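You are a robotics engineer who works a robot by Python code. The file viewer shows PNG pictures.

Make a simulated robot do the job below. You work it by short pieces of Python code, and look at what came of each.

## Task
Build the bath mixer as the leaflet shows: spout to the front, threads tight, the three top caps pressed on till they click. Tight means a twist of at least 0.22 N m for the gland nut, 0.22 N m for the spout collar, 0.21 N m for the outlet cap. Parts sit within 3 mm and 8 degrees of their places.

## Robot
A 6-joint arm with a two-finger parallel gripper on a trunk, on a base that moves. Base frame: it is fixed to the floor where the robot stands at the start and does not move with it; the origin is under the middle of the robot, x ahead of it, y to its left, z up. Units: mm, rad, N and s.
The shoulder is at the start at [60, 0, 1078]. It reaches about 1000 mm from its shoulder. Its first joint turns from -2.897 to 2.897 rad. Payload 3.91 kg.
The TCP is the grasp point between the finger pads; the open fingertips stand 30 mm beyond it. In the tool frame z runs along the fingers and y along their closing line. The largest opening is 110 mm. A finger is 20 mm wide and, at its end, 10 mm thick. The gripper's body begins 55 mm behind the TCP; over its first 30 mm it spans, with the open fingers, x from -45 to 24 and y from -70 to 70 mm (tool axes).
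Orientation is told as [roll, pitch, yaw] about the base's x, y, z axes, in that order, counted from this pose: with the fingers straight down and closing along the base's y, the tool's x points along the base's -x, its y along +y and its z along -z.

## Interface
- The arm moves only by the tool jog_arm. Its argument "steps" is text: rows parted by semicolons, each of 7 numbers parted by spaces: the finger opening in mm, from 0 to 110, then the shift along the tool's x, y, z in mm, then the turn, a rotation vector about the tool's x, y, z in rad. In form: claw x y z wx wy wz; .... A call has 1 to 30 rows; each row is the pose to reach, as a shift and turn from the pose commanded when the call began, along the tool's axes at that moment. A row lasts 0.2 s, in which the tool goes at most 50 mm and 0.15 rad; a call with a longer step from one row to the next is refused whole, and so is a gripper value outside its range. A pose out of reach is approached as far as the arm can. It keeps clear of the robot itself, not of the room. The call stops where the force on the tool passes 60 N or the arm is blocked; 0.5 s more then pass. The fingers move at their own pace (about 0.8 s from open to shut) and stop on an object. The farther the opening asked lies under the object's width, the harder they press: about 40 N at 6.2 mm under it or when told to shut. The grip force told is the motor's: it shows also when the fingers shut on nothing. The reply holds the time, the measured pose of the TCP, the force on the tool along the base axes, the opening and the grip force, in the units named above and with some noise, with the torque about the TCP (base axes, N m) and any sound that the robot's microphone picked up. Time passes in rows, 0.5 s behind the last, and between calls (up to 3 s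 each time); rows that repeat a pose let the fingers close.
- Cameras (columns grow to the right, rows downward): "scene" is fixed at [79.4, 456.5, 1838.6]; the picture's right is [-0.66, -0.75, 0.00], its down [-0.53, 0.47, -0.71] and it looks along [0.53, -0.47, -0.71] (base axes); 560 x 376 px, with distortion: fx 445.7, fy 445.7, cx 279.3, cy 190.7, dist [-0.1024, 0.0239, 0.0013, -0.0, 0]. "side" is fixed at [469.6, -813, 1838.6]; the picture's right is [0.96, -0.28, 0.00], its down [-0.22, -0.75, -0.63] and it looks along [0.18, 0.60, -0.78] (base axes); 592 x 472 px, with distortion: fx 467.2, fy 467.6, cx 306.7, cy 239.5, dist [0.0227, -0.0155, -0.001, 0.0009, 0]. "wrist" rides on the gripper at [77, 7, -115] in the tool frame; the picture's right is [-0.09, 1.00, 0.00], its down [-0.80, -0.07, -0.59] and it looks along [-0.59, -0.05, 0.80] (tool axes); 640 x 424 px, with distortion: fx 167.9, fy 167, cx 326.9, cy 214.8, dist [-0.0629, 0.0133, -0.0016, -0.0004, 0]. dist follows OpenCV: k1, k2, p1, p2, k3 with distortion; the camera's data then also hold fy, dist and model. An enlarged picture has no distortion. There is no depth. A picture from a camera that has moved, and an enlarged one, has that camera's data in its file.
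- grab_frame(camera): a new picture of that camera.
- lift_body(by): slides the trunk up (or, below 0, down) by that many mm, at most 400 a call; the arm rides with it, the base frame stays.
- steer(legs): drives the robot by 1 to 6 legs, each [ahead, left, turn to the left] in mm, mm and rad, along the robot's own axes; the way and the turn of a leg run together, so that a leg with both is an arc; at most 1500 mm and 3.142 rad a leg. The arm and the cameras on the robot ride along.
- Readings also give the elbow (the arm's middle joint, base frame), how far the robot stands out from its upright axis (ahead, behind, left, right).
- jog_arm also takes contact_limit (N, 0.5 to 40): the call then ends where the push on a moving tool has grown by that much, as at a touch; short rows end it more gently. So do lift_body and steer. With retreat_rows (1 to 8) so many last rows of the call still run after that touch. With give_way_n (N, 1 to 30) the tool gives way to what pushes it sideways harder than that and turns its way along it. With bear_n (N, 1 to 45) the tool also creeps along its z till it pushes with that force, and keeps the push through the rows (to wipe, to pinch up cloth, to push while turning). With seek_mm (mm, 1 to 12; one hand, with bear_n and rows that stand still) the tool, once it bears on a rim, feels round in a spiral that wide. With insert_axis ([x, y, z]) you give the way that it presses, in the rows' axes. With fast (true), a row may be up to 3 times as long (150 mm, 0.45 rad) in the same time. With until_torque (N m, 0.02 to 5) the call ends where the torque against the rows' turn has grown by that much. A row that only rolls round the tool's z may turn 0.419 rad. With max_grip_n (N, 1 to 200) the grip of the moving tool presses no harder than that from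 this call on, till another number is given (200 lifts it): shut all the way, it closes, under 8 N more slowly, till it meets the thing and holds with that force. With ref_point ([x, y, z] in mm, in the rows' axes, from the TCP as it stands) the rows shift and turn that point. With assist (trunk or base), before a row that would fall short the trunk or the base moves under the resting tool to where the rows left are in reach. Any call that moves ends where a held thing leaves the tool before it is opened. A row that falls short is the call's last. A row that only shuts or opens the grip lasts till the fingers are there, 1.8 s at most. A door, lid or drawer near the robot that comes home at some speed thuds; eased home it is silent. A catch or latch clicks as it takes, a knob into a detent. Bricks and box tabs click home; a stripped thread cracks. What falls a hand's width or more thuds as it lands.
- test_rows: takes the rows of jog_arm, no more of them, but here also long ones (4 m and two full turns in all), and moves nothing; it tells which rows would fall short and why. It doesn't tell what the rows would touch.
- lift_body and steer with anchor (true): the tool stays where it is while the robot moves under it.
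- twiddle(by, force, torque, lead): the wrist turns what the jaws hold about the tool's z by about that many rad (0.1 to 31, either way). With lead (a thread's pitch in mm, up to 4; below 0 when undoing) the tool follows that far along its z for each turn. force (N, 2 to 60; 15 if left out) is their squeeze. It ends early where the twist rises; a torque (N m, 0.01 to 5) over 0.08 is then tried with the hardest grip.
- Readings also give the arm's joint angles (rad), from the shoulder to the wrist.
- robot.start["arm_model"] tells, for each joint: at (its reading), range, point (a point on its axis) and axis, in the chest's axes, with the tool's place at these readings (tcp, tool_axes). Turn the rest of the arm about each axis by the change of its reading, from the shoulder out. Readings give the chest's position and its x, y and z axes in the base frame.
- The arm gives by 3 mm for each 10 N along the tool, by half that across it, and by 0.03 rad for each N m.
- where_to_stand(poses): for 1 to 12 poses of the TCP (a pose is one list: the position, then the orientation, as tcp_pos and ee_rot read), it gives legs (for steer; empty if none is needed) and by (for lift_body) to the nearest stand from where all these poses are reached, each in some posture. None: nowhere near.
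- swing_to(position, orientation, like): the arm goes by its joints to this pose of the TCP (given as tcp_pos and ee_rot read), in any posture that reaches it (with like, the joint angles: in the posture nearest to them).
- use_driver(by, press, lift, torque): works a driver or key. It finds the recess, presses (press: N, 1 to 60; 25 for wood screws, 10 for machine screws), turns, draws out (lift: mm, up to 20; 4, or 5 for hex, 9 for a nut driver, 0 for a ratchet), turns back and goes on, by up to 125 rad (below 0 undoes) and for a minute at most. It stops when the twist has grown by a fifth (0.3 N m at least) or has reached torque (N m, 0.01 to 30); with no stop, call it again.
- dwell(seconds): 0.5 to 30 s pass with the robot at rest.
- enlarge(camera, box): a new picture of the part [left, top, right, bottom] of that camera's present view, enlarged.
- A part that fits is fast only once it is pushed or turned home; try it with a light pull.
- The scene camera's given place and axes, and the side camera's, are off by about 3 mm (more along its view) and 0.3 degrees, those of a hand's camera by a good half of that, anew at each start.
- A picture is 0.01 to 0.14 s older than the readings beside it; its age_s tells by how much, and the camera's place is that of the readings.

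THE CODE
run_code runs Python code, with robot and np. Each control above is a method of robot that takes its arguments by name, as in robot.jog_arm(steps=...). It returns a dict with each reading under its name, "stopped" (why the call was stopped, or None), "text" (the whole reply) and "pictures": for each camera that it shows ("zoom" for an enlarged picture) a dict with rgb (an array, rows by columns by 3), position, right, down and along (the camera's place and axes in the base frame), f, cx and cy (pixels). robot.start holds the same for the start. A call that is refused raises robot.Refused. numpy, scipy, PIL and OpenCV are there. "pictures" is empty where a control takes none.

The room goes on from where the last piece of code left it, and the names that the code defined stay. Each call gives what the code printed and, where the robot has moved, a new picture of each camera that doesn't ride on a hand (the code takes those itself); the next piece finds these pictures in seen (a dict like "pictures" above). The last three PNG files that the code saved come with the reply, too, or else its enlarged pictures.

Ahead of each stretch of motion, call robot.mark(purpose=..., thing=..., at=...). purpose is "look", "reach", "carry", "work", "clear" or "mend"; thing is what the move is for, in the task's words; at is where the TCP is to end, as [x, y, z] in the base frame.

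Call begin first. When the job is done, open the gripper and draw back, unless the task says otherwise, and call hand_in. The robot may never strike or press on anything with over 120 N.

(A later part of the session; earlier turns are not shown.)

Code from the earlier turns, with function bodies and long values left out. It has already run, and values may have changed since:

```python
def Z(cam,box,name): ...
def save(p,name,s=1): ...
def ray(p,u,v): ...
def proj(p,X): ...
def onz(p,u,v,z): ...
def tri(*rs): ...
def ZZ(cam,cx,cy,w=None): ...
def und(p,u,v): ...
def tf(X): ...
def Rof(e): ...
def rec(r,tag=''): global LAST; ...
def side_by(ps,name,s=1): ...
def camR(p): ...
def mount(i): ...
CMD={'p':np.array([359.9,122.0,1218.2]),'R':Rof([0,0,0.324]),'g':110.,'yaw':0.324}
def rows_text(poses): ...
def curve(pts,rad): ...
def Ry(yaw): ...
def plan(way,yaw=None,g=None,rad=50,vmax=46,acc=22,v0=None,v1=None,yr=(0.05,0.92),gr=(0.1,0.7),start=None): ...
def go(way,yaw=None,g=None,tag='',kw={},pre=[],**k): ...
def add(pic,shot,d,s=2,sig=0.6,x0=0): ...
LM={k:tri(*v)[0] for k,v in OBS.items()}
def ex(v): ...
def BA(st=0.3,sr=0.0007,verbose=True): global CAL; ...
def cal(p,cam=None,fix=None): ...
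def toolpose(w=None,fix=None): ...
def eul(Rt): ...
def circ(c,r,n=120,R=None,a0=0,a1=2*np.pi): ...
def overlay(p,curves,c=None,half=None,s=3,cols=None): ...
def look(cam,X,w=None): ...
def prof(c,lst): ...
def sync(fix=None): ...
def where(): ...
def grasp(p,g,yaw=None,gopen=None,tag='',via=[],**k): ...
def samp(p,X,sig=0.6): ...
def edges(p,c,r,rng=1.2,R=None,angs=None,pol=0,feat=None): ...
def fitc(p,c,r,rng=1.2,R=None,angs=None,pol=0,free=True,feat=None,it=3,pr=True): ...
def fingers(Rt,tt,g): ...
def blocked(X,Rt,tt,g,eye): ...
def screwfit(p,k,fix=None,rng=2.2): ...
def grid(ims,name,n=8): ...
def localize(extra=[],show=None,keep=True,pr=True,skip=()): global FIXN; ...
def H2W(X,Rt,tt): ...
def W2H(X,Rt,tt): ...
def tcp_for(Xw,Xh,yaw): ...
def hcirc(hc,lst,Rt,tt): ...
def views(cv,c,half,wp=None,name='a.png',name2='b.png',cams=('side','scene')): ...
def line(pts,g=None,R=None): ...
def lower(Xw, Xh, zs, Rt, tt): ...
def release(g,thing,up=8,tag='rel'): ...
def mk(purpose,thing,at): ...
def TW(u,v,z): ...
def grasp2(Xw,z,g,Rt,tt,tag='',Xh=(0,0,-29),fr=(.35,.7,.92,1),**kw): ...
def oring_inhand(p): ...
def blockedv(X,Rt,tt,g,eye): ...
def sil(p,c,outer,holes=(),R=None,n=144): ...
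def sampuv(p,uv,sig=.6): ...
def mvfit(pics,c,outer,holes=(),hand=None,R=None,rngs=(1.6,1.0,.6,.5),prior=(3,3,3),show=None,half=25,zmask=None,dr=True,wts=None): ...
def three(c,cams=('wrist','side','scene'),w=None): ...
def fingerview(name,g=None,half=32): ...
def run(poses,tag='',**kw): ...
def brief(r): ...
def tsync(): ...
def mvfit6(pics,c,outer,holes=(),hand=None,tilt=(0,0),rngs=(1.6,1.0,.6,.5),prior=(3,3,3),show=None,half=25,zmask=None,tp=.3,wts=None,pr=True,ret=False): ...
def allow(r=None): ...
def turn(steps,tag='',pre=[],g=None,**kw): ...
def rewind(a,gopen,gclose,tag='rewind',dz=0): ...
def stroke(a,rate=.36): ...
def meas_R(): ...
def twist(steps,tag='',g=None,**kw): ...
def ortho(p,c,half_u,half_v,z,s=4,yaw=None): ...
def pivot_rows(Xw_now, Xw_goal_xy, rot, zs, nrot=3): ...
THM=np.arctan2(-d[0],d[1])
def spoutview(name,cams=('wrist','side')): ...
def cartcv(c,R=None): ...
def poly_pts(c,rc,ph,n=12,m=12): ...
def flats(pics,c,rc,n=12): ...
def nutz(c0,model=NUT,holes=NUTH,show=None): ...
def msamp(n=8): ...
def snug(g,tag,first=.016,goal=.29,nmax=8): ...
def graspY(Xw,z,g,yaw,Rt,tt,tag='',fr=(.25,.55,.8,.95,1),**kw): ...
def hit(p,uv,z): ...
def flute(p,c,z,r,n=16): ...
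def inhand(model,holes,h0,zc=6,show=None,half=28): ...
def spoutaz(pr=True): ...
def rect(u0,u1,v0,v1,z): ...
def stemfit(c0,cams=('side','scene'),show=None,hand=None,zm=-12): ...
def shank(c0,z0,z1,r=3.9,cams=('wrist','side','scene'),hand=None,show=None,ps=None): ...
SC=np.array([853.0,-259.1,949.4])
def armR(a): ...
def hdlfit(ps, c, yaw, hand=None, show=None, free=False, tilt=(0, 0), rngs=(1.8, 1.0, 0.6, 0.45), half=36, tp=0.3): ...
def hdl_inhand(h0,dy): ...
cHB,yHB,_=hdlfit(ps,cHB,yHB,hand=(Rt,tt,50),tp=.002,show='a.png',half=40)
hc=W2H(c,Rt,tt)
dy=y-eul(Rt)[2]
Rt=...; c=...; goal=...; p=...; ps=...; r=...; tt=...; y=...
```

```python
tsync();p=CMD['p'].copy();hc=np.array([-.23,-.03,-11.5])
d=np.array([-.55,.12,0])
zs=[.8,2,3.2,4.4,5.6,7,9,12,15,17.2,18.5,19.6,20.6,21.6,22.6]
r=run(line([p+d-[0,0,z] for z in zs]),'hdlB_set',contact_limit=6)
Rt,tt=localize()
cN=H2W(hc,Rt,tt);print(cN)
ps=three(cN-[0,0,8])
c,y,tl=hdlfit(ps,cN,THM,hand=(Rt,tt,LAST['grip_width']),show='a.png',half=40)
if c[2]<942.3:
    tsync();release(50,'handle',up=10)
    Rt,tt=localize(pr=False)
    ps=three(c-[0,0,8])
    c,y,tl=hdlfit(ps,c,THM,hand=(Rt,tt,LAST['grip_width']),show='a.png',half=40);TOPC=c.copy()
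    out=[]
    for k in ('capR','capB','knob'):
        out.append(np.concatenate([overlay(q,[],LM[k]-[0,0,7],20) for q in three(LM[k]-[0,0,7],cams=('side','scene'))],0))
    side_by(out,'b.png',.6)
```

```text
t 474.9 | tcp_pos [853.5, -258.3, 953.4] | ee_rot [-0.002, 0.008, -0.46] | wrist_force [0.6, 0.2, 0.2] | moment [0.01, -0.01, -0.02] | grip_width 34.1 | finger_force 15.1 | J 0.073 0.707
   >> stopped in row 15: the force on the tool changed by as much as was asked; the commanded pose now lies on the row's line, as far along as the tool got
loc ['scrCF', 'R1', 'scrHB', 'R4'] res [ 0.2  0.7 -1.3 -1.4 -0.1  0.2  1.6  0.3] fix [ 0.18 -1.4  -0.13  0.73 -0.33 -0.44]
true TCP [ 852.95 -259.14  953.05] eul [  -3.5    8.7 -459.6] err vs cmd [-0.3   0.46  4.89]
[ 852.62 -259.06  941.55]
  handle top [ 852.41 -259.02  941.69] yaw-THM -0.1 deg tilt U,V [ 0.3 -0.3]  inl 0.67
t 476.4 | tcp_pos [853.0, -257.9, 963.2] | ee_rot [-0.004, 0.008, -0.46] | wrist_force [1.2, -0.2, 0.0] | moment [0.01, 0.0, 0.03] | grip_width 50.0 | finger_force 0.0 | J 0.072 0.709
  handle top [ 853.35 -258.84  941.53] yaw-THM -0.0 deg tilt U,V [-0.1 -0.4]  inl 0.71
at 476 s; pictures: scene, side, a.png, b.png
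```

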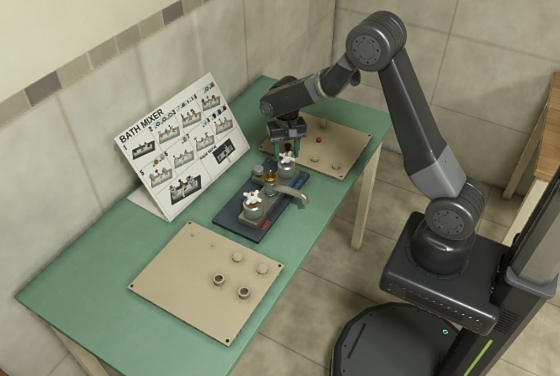

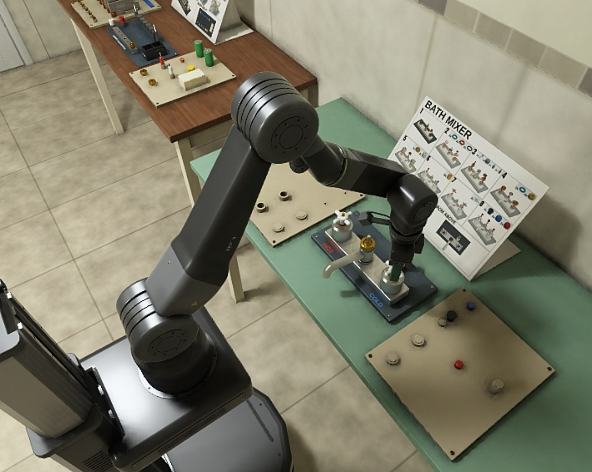

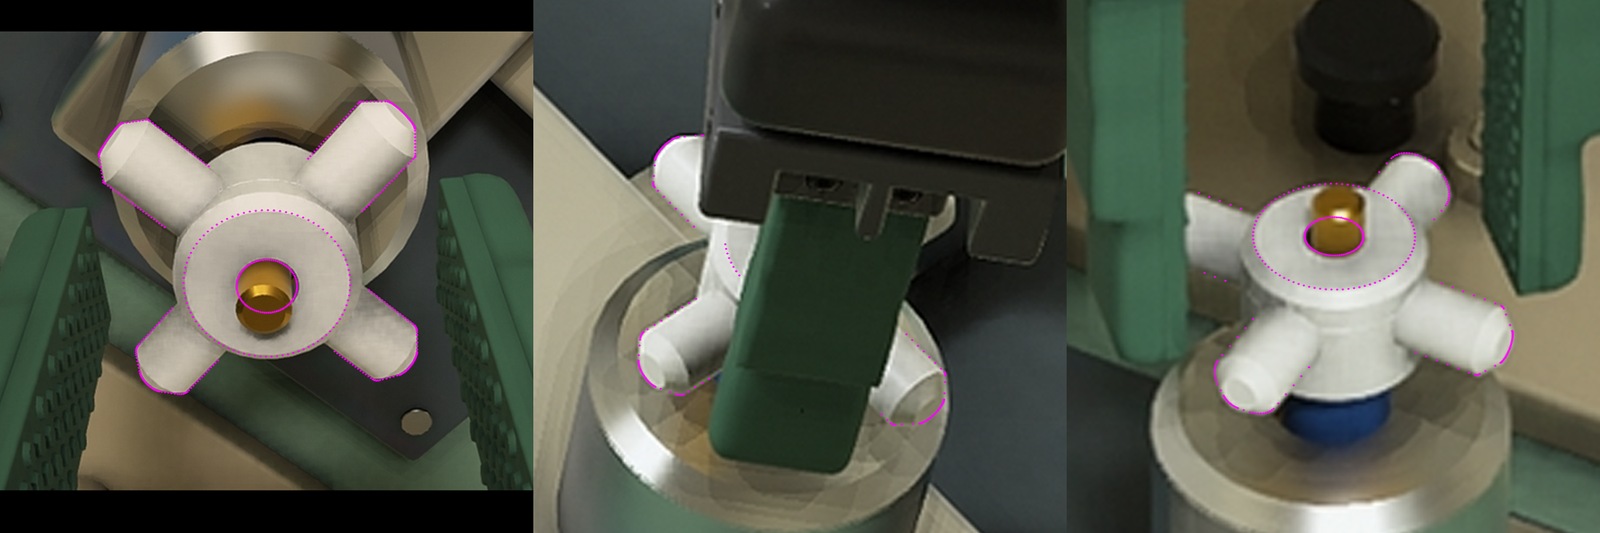

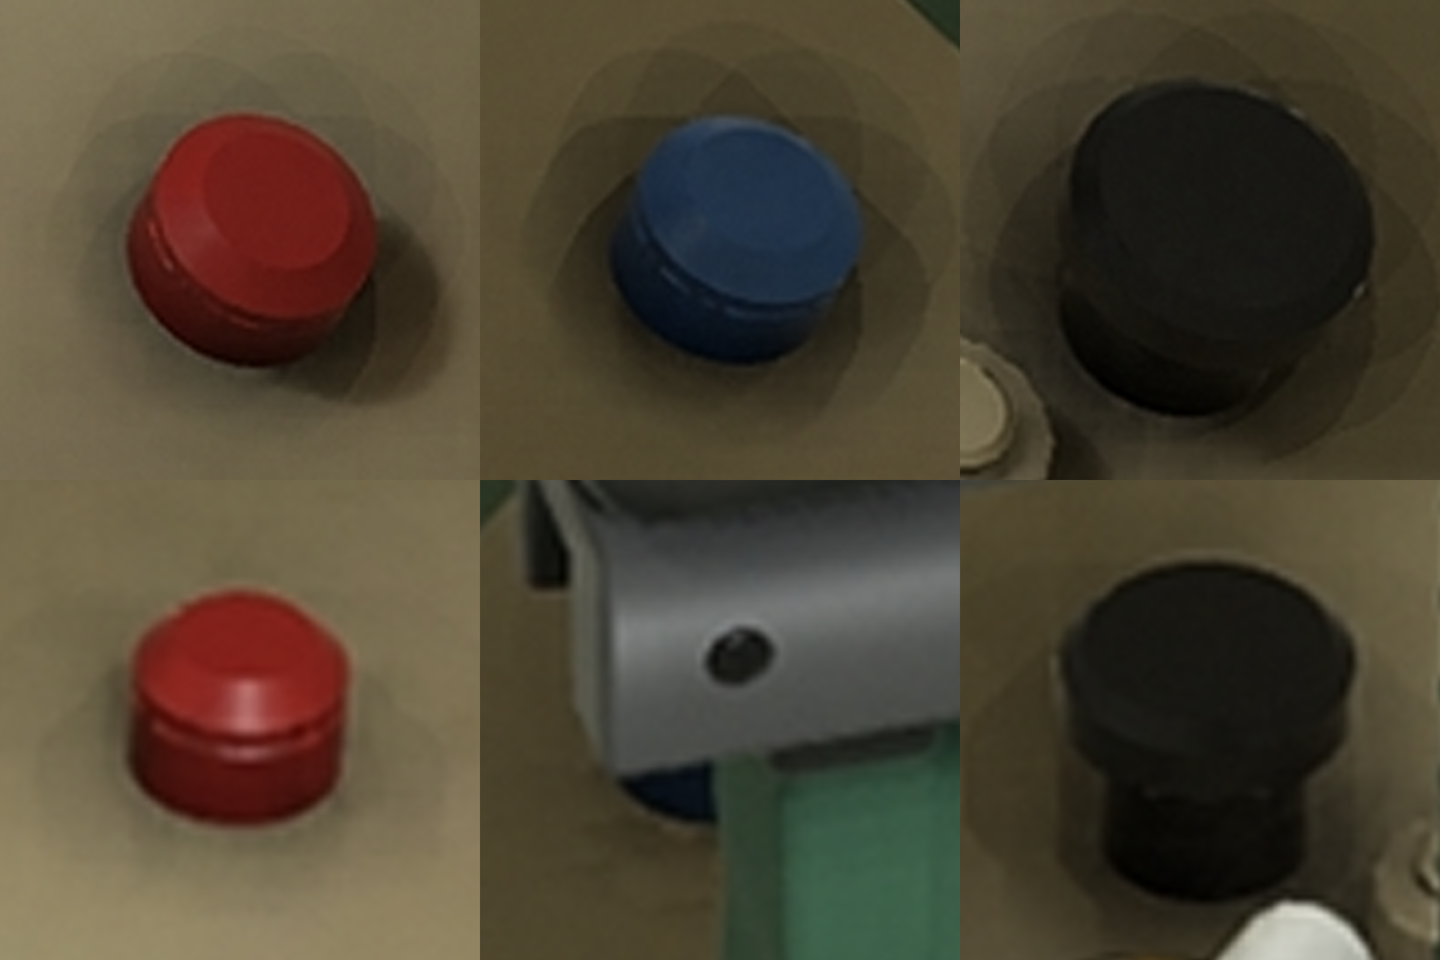

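```python
CAP=[(9.0,0),(9.0,9.0),(6.0,11.7)]
ps=three(LM['capR']-[0,0,6],cams=('side','scene'))
cR=mvfit(ps,LM['capR']-[0,0,11.7],CAP,[],show='a.png',half=16)
for q in ps: fitc(q,cR+[0,0,11.7],6.0,rng=.8)
psB=three(LM['capB']-[0,0,6],cams=('side',))
cB=mvfit(psB,LM['capB']-[0,0,11.7],CAP,[],prior=(3,3,.05))
KN=[(12.0,12.5),(12.0,17.8),(10.2,19.6)];KS=[(8.4,0),(8.4,12)]
ps=three(LM['knob']-[0,0,9],cams=('side','scene'))
cK=LM['knob']-[0,0,19.7]
def bright(im): return np.clip((im/255.)**.5*300,0,255).astype(np.uint8)
ims=[]
for q in ps:
    q=dict(q);q['rgb']=bright(q['rgb'])
    ims.append(overlay(q,[circ(cK+[0,0,z],r) for r,z in KN+KS[:1]],cK+[0,0,10],18))
side_by(ims,'b.png')
```

```text
mv c [ 927.88 -484.2   832.09] dr -0.10 inl 0.71
  fit c [ 928.19 -483.94  843.79] r 5.95 mad 0.042 inl 0.86
  fit c [ 928.43 -484.97  843.79] r 5.95 mad 0.147 inl 0.62
  mv c [1030.2  -355.49  831.73] dr 0.13 inl 0.65
at 476 s; pictures: a.png, b.png
```

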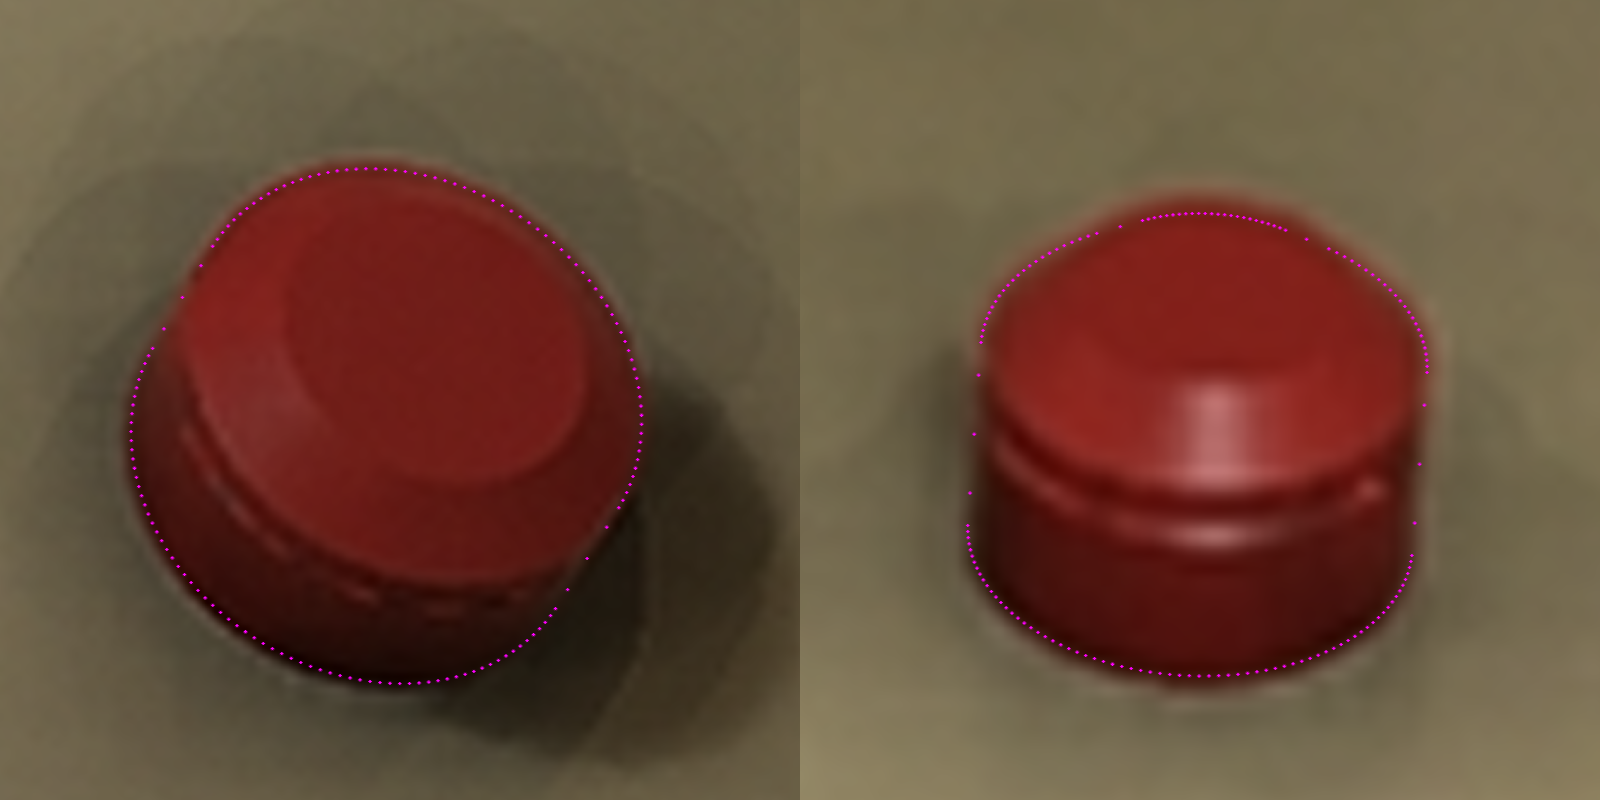

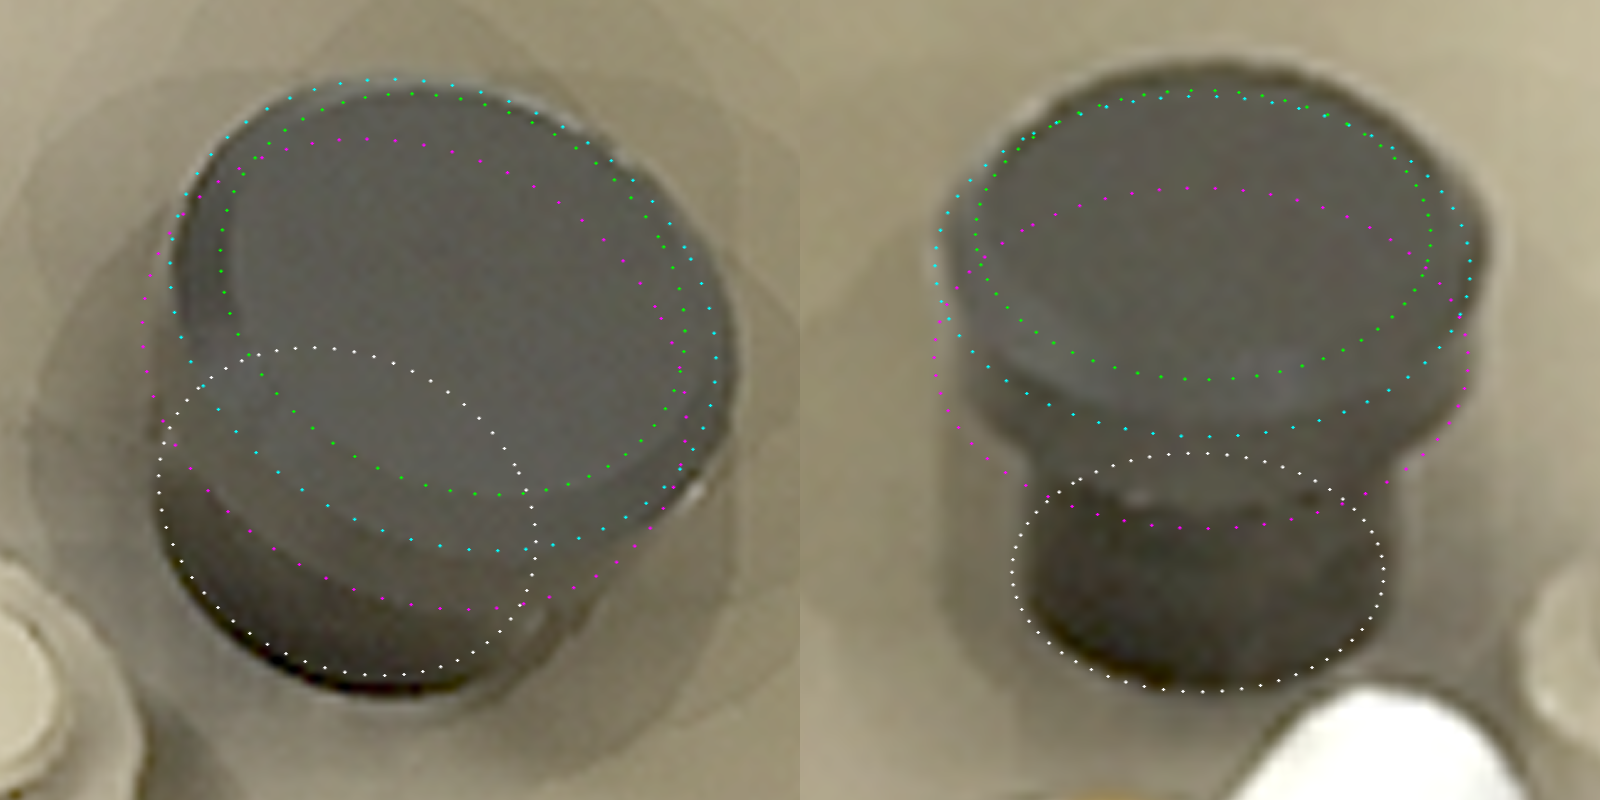

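```python
CAP=[(9.05,0),(9.05,9.5),(6.0,12.5)]
CMD['R']=meas_R();CMD['yaw']=eul(CMD['R'])[2];tsync();print(eul(CMD['R']))
p=CMD['p'].copy();goal=np.array([cB[0],cB[1],881.])
mk('reach','blue cap',[cB[0],cB[1],862.7])
r=go([p+[0,0,36],[goal[0],goal[1],960],goal],yaw=-.454,g=29,rad=[15,55],gr=(.2,.7),v1=14,tag='hov_capB')
Rt,tt=localize()
ps=three(cB+[0,0,6])
cB=mvfit(ps,cB,CAP,[],hand=(Rt,tt,29),show='a.png',half=20)
print(W2H(cB,Rt,tt))
fitc(ps[0],cB+[0,0,12.5],6.0,rng=.8);fitc(ps[0],cB+[0,0,9.5],9.05,rng=.6)
```

```text
[-0.    0.01 -0.46]
rows 9
t 478.8 | tcp_pos [1032.4, -355.6, 881.6] | ee_rot [0.003, -0.004, -0.449] | wrist_force [0.2, -0.2, 1.2] | moment [0.04, 0.02, -0.02] | grip_width 28.8 | finger_force 0.0 | J 0.272 0.501
loc ['scrCB', 'R2'] res [ 0.5  0.2 -0.7 -0.1] fix [ 0.76 -0.95 -0.56 -0.46 -1.98  1.35]
true TCP [1031.26 -356.62  881.29] eul [  -0.5   -2.9 -452.8] err vs cmd [ 1.06 -1.13  0.29]
  mv c [1029.77 -355.74  831.81] dr -0.15 inl 0.70
[ -1.87   0.16 -49.47]
  fit c [1029.8  -355.69  844.31] r 5.97 mad 0.015 inl 0.99
  fit c [1029.77 -355.7   841.31] r 8.96 mad 0.027 inl 0.90
at 479 s; pictures: scene, side, a.png
```

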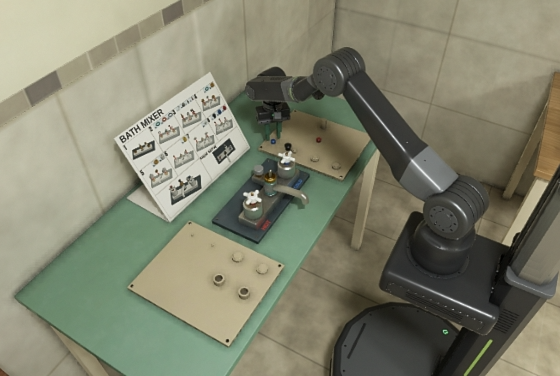

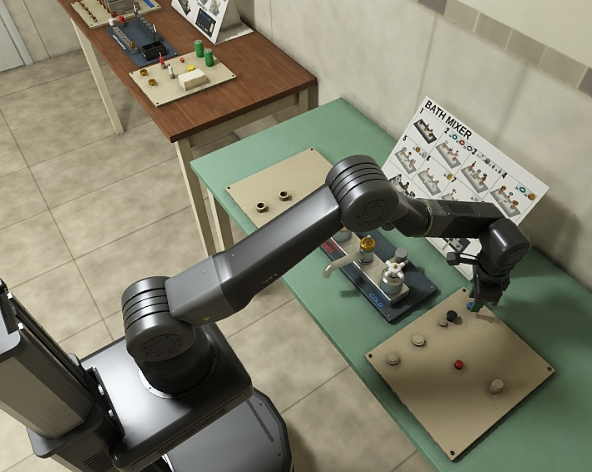

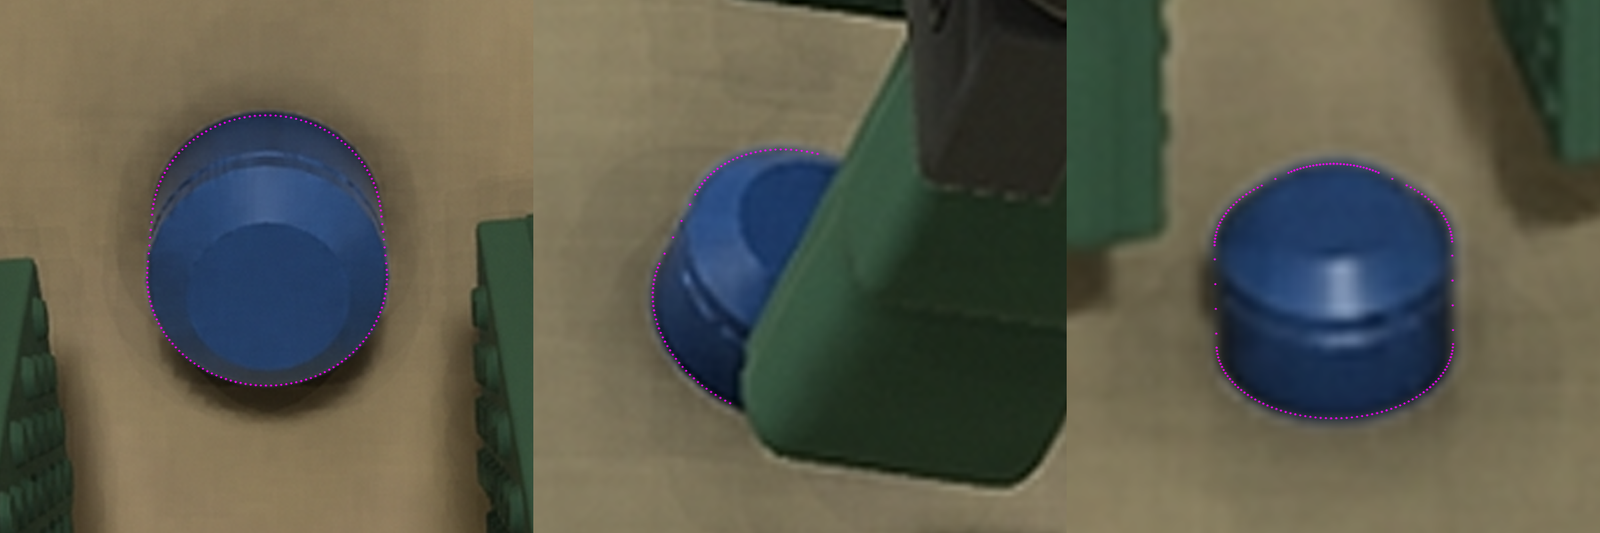

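```python
CAP=[(8.97,0),(8.97,9.5),(5.97,12.5)];CAPH=[[(5.97,12.5)]]
r=graspY(cB+[.2,-.5,0],862.9,14.5,-.454,Rt,tt,'grasp_capB')
Rt,tt=localize()
ps=three(cB+[0,0,6])
c,tl=mvfit6(ps,cB,CAP,CAPH,hand=(Rt,tt,LAST['grip_width']),show='a.png',half=20)
hc=W2H(c,Rt,tt);print(hc)
h0,w0=inhand(CAP,CAPH,hc,zc=6)
tsync();p=CMD['p'].copy()
mk('carry','blue cap',tcp_for([SC[0],SC[1],941.5],hc,-.454))
r=run(line([p+[0,0,2.5],p+[0,0,6],p+[0,0,8],p+[0,0,8.5],p+[0,0,8.5]]),'capB_lift')
h1,w1=inhand(CAP,CAPH,h0,zc=6,show='b.png',half=18)
```

```text
t 480.6 | tcp_pos [1031.2, -355.1, 863.9] | ee_rot [0.005, -0.002, -0.45] | wrist_force [0.0, 0.5, 0.3] | moment [-0.02, 0.0, 0.01] | grip_width 17.0 | finger_force 15.0 | J 0.272 0.501
loc ['scrCB', 'R2'] res [ 0.3  0.  -0.5  0. ] fix [ 0.25 -0.3   0.05 -0.04 -1.07  1.06]
true TCP [1029.55 -356.4   863.2 ] eul [   2.2   -0.6 -453. ] err vs cmd [-0.43 -0.16  0.3 ]
  mv6 c [1029.2  -356.12  832.  ] tilt about U,V deg [1.2 0.4] inl 0.80 score 0.550
[ -0.46   0.03 -31.2 ]
  in hand [ -0.81  -0.   -30.49] tilt fwd/left deg [0.1 0.7]
t 481.7 | tcp_pos [1029.1, -353.8, 871.2] | ee_rot [0.005, -0.002, -0.45] | wrist_force [-1.1, -0.3, -0.1] | moment [0.01, 0.01, -0.02] | grip_width 17.0 | finger_force 15.0 | J 0.272 0.501
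  in hand [ -0.86   0.   -30.37] tilt fwd/left deg [0.  0.7]
at 482 s; pictures: scene, side, a.png, b.png
```

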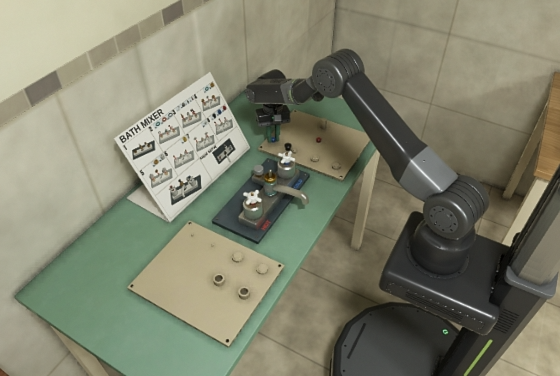

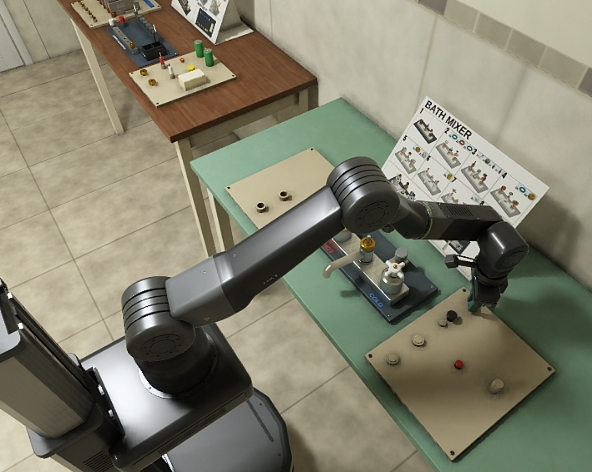

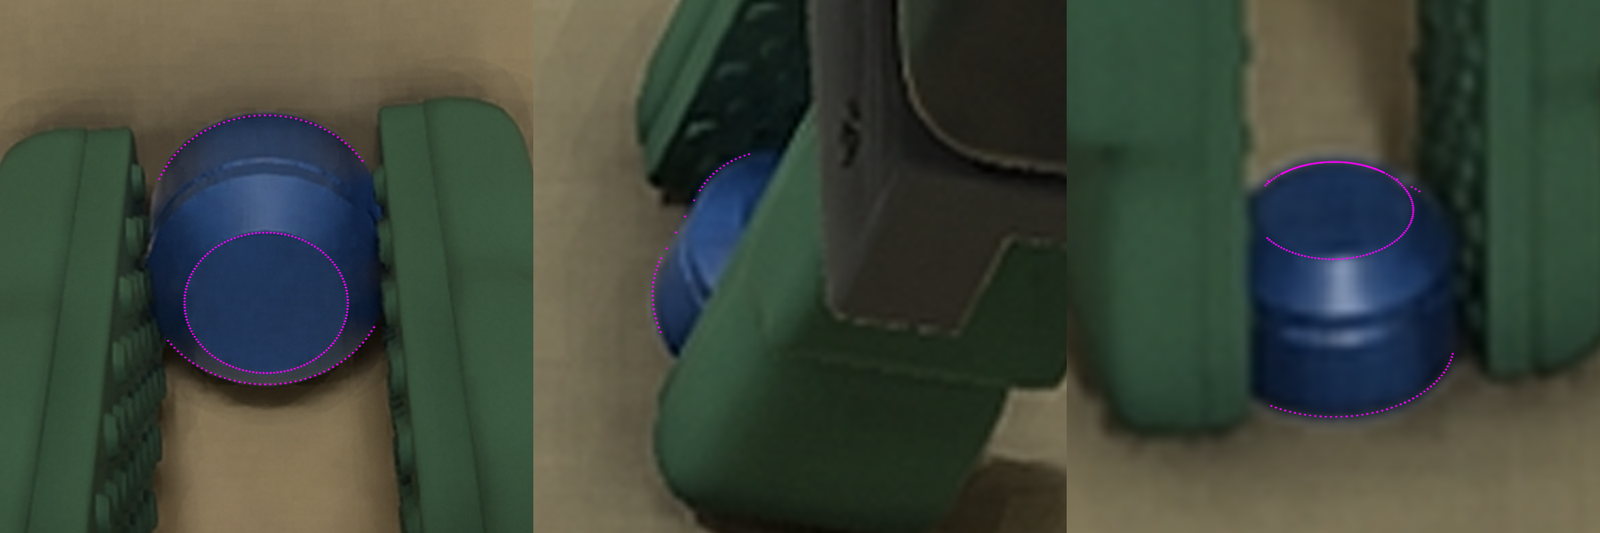

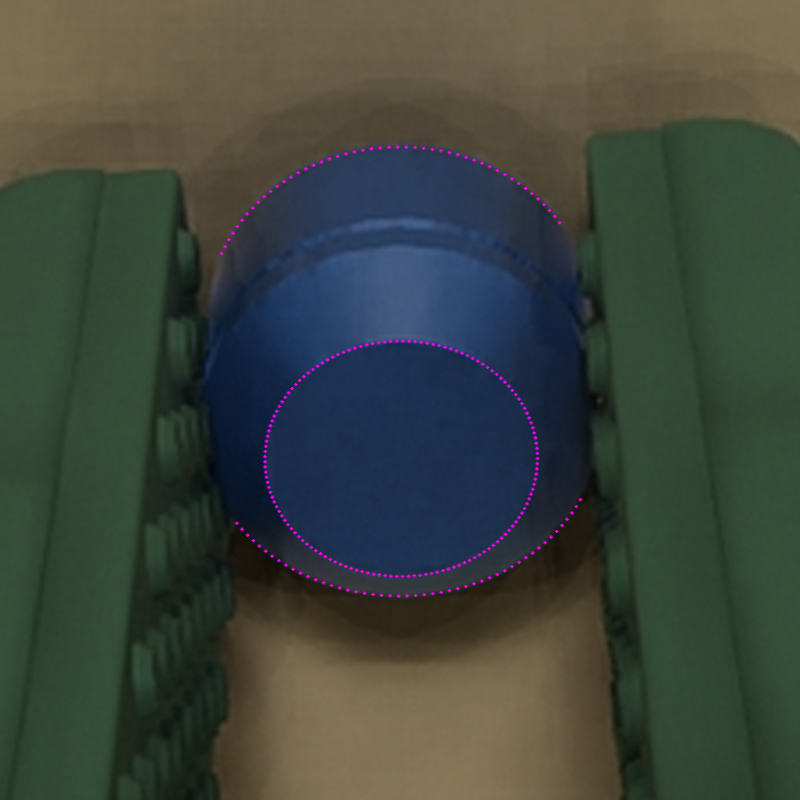

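```python
hc=np.array([-.55,0,-31.0]);CMD['R']=meas_R();p=CMD['p'].copy()
SC=np.array([852.95,-259.1,949.4])
goal=tcp_for([SC[0],SC[1],954.],hc,-.454);print(goal)
r=go([p+[0,0,55],[905,-288,1002],[goal[0],goal[1],1003],goal],yaw=-.454,rad=[45,35,15],v0=14,v1=7,tag='capB_cold')
Rt,tt=localize()
cN=H2W(hc,Rt,tt);print(cN,cN-SC)
if not r['stopped']:
    ps=three(cN)
    c,tl=mvfit6(ps,cN,CAP,CAPH,hand=(Rt,tt,LAST['grip_width']))
    print(W2H(c,Rt,tt));h2,_=inhand(CAP,CAPH,h1,zc=6)
    ct,y,_=hdlfit(three(TOPC-[0,0,8]),TOPC,THM,hand=(Rt,tt,LAST['grip_width']))
    side_by([overlay(q,[circ(SC,3),circ([SC[0],SC[1],941.5],3.9),circ(c,8.97),circ(c+[0,0,12.5],5.97)],cN-[0,0,3],22) for q in ps],'a.png',.66)
```

```text
[ 853.44 -259.34  985.  ]
rows 11
t 484.2 | tcp_pos [856.1, -258.8, 985.6] | ee_rot [0.002, 0.003, -0.458] | wrist_force [0.1, 0.3, 0.1] | moment [-0.01, -0.04, 0.03] | grip_width 17.0 | finger_force 15.6 | J 0.07 0.712
loc ['scrCF', 'R1', 'scrHB', 'L3', 'R4'] res [ 1.2 -0.3 -1.  -0.6 -2.6  3.4  1.4 -1.3  0.2  0.3] fix [-0.55 -1.16 -0.51  0.05  0.44 -0.27]
true TCP [ 854.77 -257.87  984.99] eul [   2.4   -1.2 -459.1] err vs cmd [ 1.33  1.47 -0.01]
[ 854.34 -257.58  953.99] [1.39 1.52 4.59]
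  mv6 c [ 854.32 -257.52  952.91] tilt about U,V deg [0.8 0.7] inl 0.74 score 0.361
[ -0.6    0.04 -32.08]
  in hand [ -1.04   0.01 -31.3 ] tilt fwd/left deg [0.1 1.1]
  handle top [ 853.34 -258.95  941.31] yaw-THM 0.0 deg tilt U,V [0.5 0.4]  inl 0.60
at 484 s; pictures: scene, side, a.png
```

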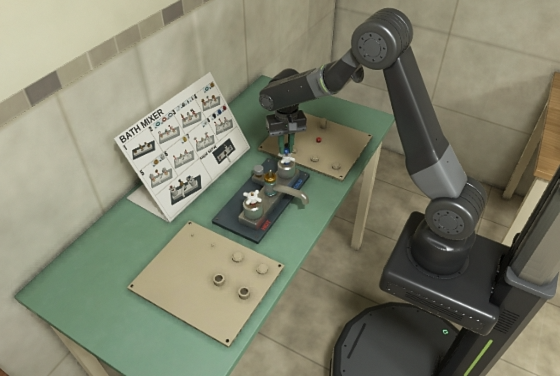

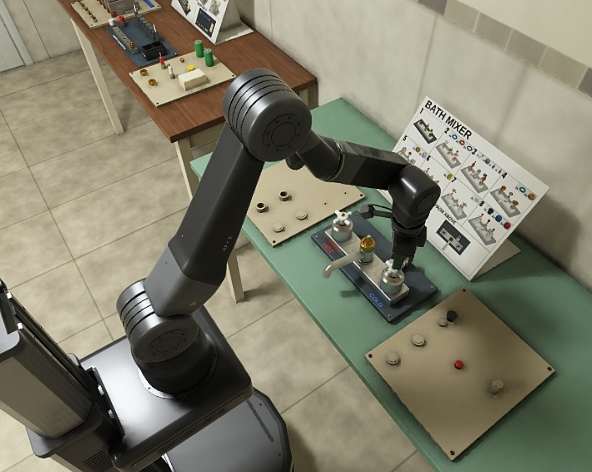

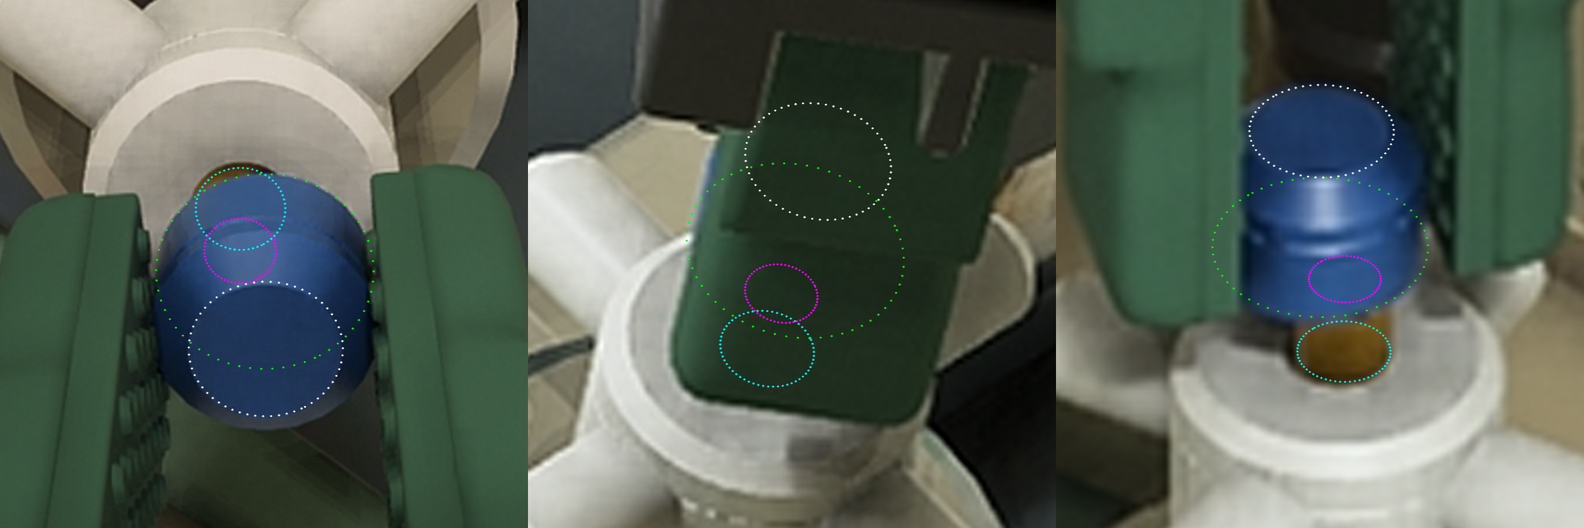

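```python
hc=np.array([-.7,0,-31.8]);tsync();p=CMD['p'].copy()
d=np.array([-1.2,-.62,0])
zs=[.5,1.5,2.6,3.7,4.8,6,7.3,8.6,9.9,11.2,12.5,13.5,14.5]
r=run(line([p+d-[0,0,z] for z in zs]),'capB_set',contact_limit=5)
print(r['text'])
Rt,tt=localize()
cN=H2W(hc,Rt,tt);print(cN,cN-SC)
ps=three(cN+[0,0,4])
c,tl=mvfit6(ps,cN,CAP,CAPH,hand=(Rt,tt,LAST['grip_width']),show='a.png',half=22)
print(W2H(c,Rt,tt));h2,_=inhand(CAP,CAPH,h2,zc=6)
```

```text
t 486.4 | tcp_pos [853.3, -257.5, 980.9] | ee_rot [0.002, 0.001, -0.458] | wrist_force [0.8, -0.9, -0.1] | moment [-0.03, -0.01, 0.04] | grip_width 17.0 | finger_force 14.5 | J 0.07 0.712
   >> stopped in row 8: the force on the tool changed by as much as was asked; the commanded pose now lies on the row's line, as far along as the tool got
t: 486.4
tcp_pos: [853.3, -257.5, 980.9]
ee_rot: [0.002, 0.001, -0.458]
wrist_force: [0.8, -0.9, -0.1]
moment: [-0.03, -0.01, 0.04]
grip_width: 17.0
finger_force: 14.5
joint angles: [0.07, 0.738, 0.0, 1.424, 0.002, 0.976, 0.712]
elbow: [572.3, -264.1, 1427.3]
joints allow a turn about the tool's z of: [2.269, -3.665]
trunk travel left (down, up): [-493.0, 47.0]
robot x, y, heading: [268.7, -346.4, 0.323]
stands out: [636.0, 280.0, 280.0, 280.0]
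chest position: [273.7, -345.6, 1078.1]
chest axes: [[0.9479, 0.3185, -0.0014], [-0.3185, 0.9479, 0.0003], [0.0014, 0.0002, 1.0]]
stopped in row 8: the force on the tool changed by as much as was asked; the commanded pose now lies on the row's line, as far along as the tool got
loc ['scrCF', 'R1', 'scrHB', 'L3', 'R4'] res [ 0.8 -0.1 -0.6 -1.  -2.4  3.2  1.5 -1.2  0.1  0.3] fix [-0.31 -0.19 -0.28  0.32  3.69  1.72]
true TCP [ 852.94 -258.25  980.95] eul [   2.1   -1.6 -459.1] err vs cmd [-0.63  0.24  4.56]
[ 852.39 -257.9   949.15] [-0.56  1.2  -0.25]
  mv6 c [ 852.45 -257.98  949.01] tilt about U,V deg [0.4 0.6] inl 0.81 score 0.367
[ -0.61  -0.05 -31.94]
  in hand [ -0.79   0.03 -31.69] tilt fwd/left deg [0.2 0.8]
at 486 s; pictures: scene, side, a.png
```

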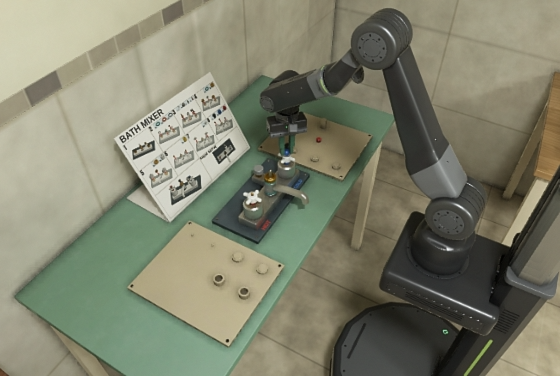

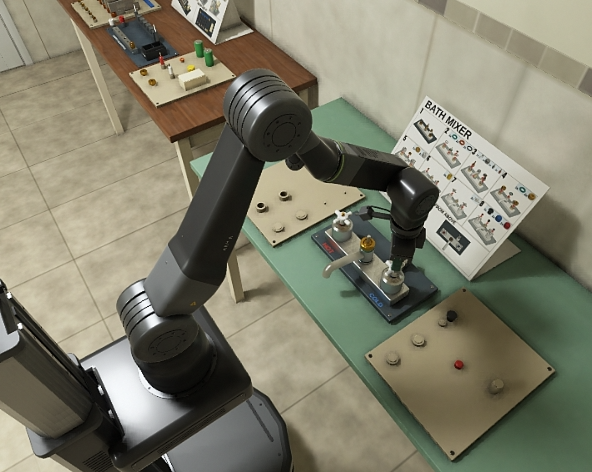

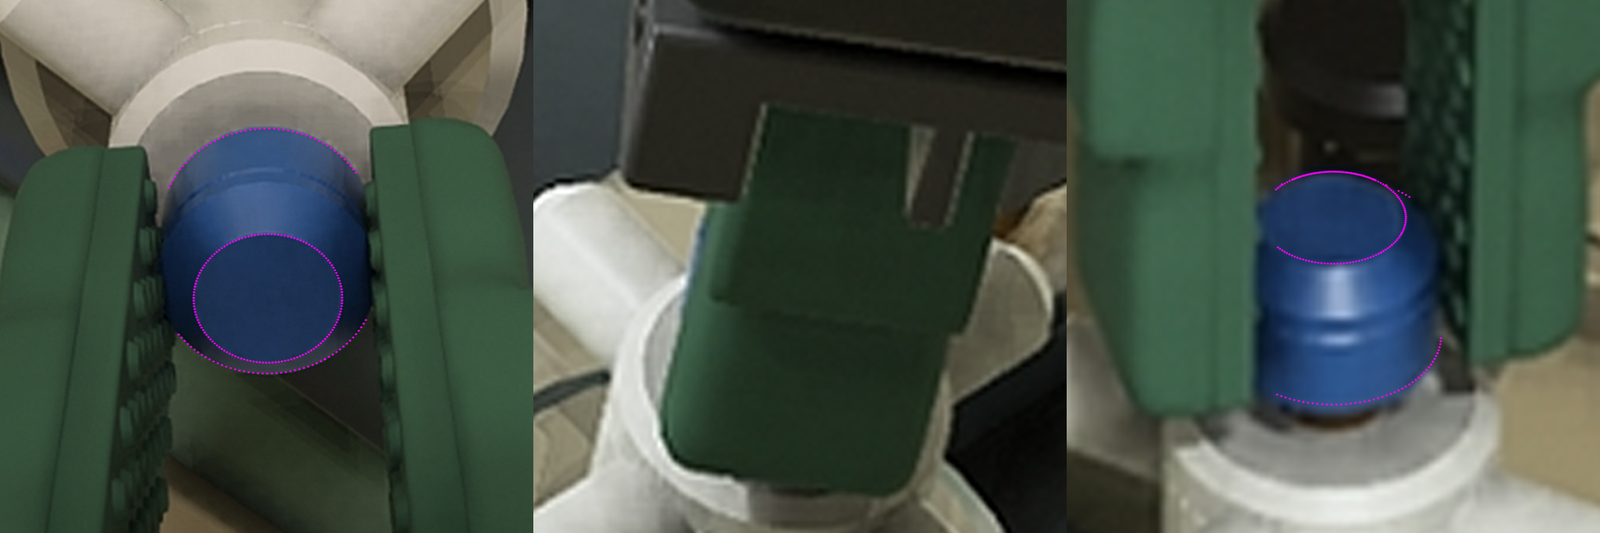

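```python
hc=np.array([-.68,0,-31.85]);tsync();p=CMD['p'].copy()
d=np.array([.45,-.95,0])
pts=[p+d*.6-[0,0,.2]]+[p+d-[0,0,z] for z in (.6,1.3,2.2,3.3,4.5,5.7,6.9,8,9,10)]
r=run(line(pts),'capB_set2',contact_limit=5)
print([l for l in r['text'].split('\n') if 'sound' in l.lower() or 'click' in l.lower()])
Rt,tt=localize()
cN=H2W(hc,Rt,tt);print(cN,cN-SC)
ps=three(cN+[0,0,4])
c,tl=mvfit6(ps,cN,CAP,CAPH,hand=(Rt,tt,LAST['grip_width']),show='a.png',half=22)
print(W2H(c,Rt,tt));h2,_=inhand(CAP,CAPH,h2,zc=6)
```

```text
t 489.0 | tcp_pos [854.2, -258.5, 975.8] | ee_rot [0.0, 0.001, -0.458] | wrist_force [-0.9, -2.3, -0.7] | moment [-0.06, -0.01, 0.01] | grip_width 17.0 | finger_force 15.4 | J 0.072 0.712
   >> heard: snap
   >> stopped in row 11: the force on the tool changed by as much as was asked; the commanded pose now lies on the row's line, as far along as the tool got
[]
  rej R4 [4.87 0.51 1.29]
loc ['scrCF', 'R1', 'scrHB', 'L3'] res [ 1.2  0.2 -0.9 -0.8 -3.   3.4  1.5 -1.5] fix [-0.48 -1.44  0.06  0.02  1.42  0.76]
true TCP [ 852.94 -259.41  974.79] eul [   0.2   -1.4 -459.3] err vs cmd [-0.46 -0.21  3.84]
[ 852.37 -259.12  942.93] [-0.58 -0.02 -6.47]
  mv6 c [ 852.47 -259.18  942.8 ] tilt about U,V deg [0.3 0.4] inl 0.80 score 0.366
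[ -0.56  -0.   -31.99]
  in hand [ -0.78   0.02 -31.68] tilt fwd/left deg [0.1 0.7]
at 489 s; pictures: scene, side, a.png
```

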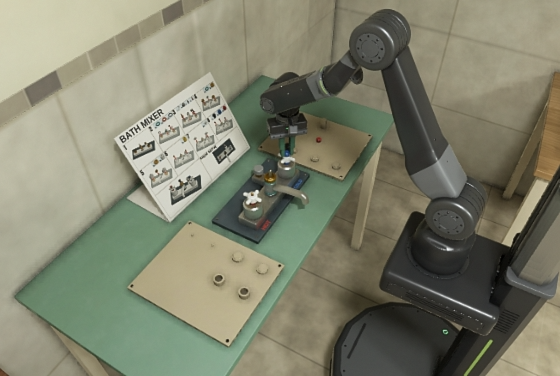

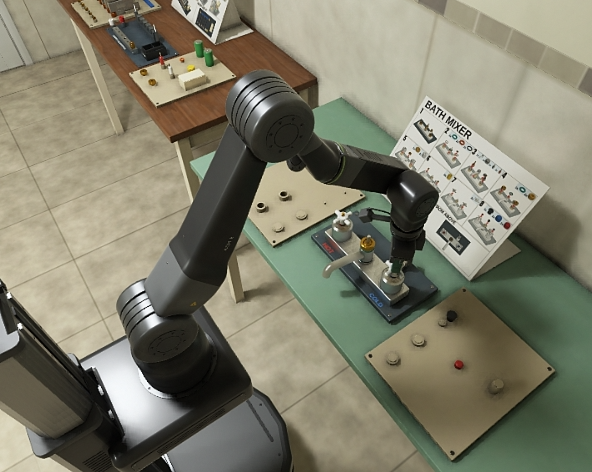

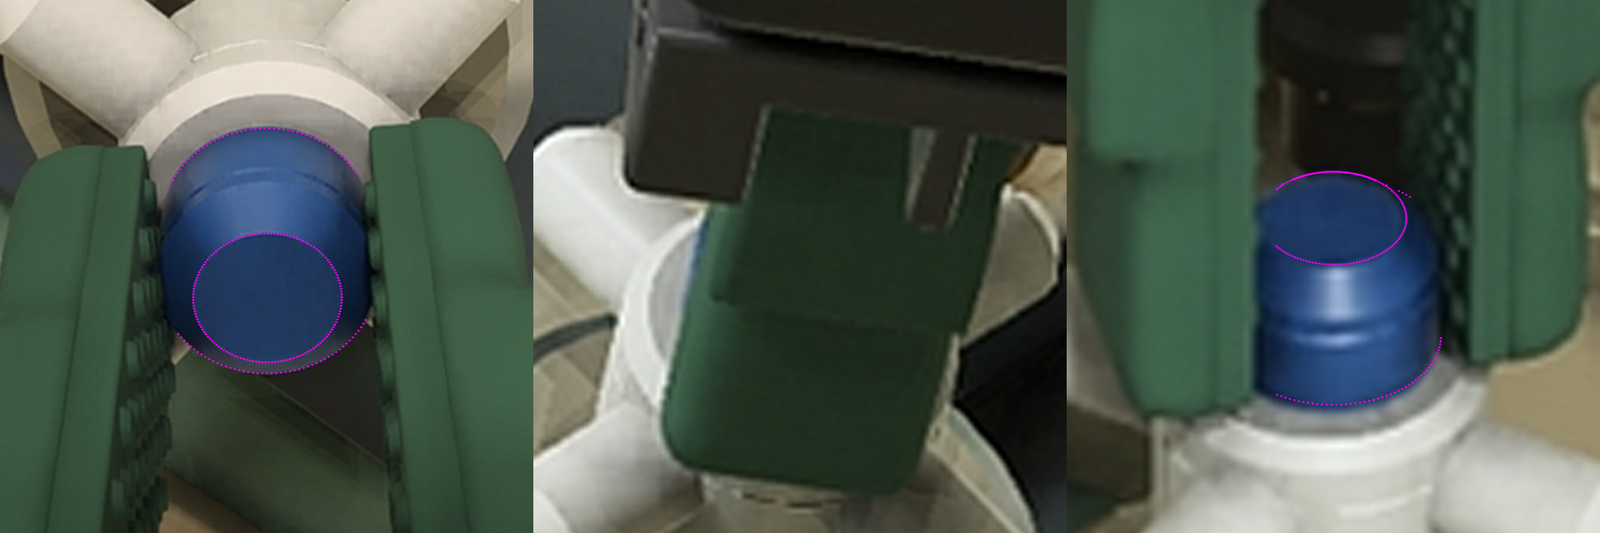

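```python
def pull(thing,c0,model,holes,dz=1.2,zc=6):
    tsync();p=CMD['p'].copy()
    mk('work',thing,p+[0,0,dz])
    r=run(line([p+[0,0,dz*.5]]+[p+[0,0,dz]]*4),'pull')
    Rt,tt=localize(pr=False)
    c,tl=mvfit6(three(c0+[0,0,zc]),c0,model,holes,hand=(Rt,tt,LAST['grip_width']))
    print('  hand rose %.2f, part rose %.2f'%(tt[2]-p[2],c[2]-c0[2]));return c,r
c2,r=pull('blue cap',c,CAP,CAPH)
```

```text
t 490.1 | tcp_pos [854.1, -258.6, 975.9] | ee_rot [0.003, 0.001, -0.458] | wrist_force [1.4, -0.6, -4.9] | moment [-0.03, -0.01, 0.0] | grip_width 17.0 | finger_force 14.9 | J 0.072 0.71
   >> mean force: [1.62, -0.43, -3.63]
  mv6 c [ 852.58 -259.    942.89] tilt about U,V deg [0.3 0.2] inl 0.83 score 0.367
  hand rose -0.13, part rose 0.09
at 490 s; pictures: scene, side, 2290_zoom.png, 2292_zoom.png, 2294_zoom.png
```

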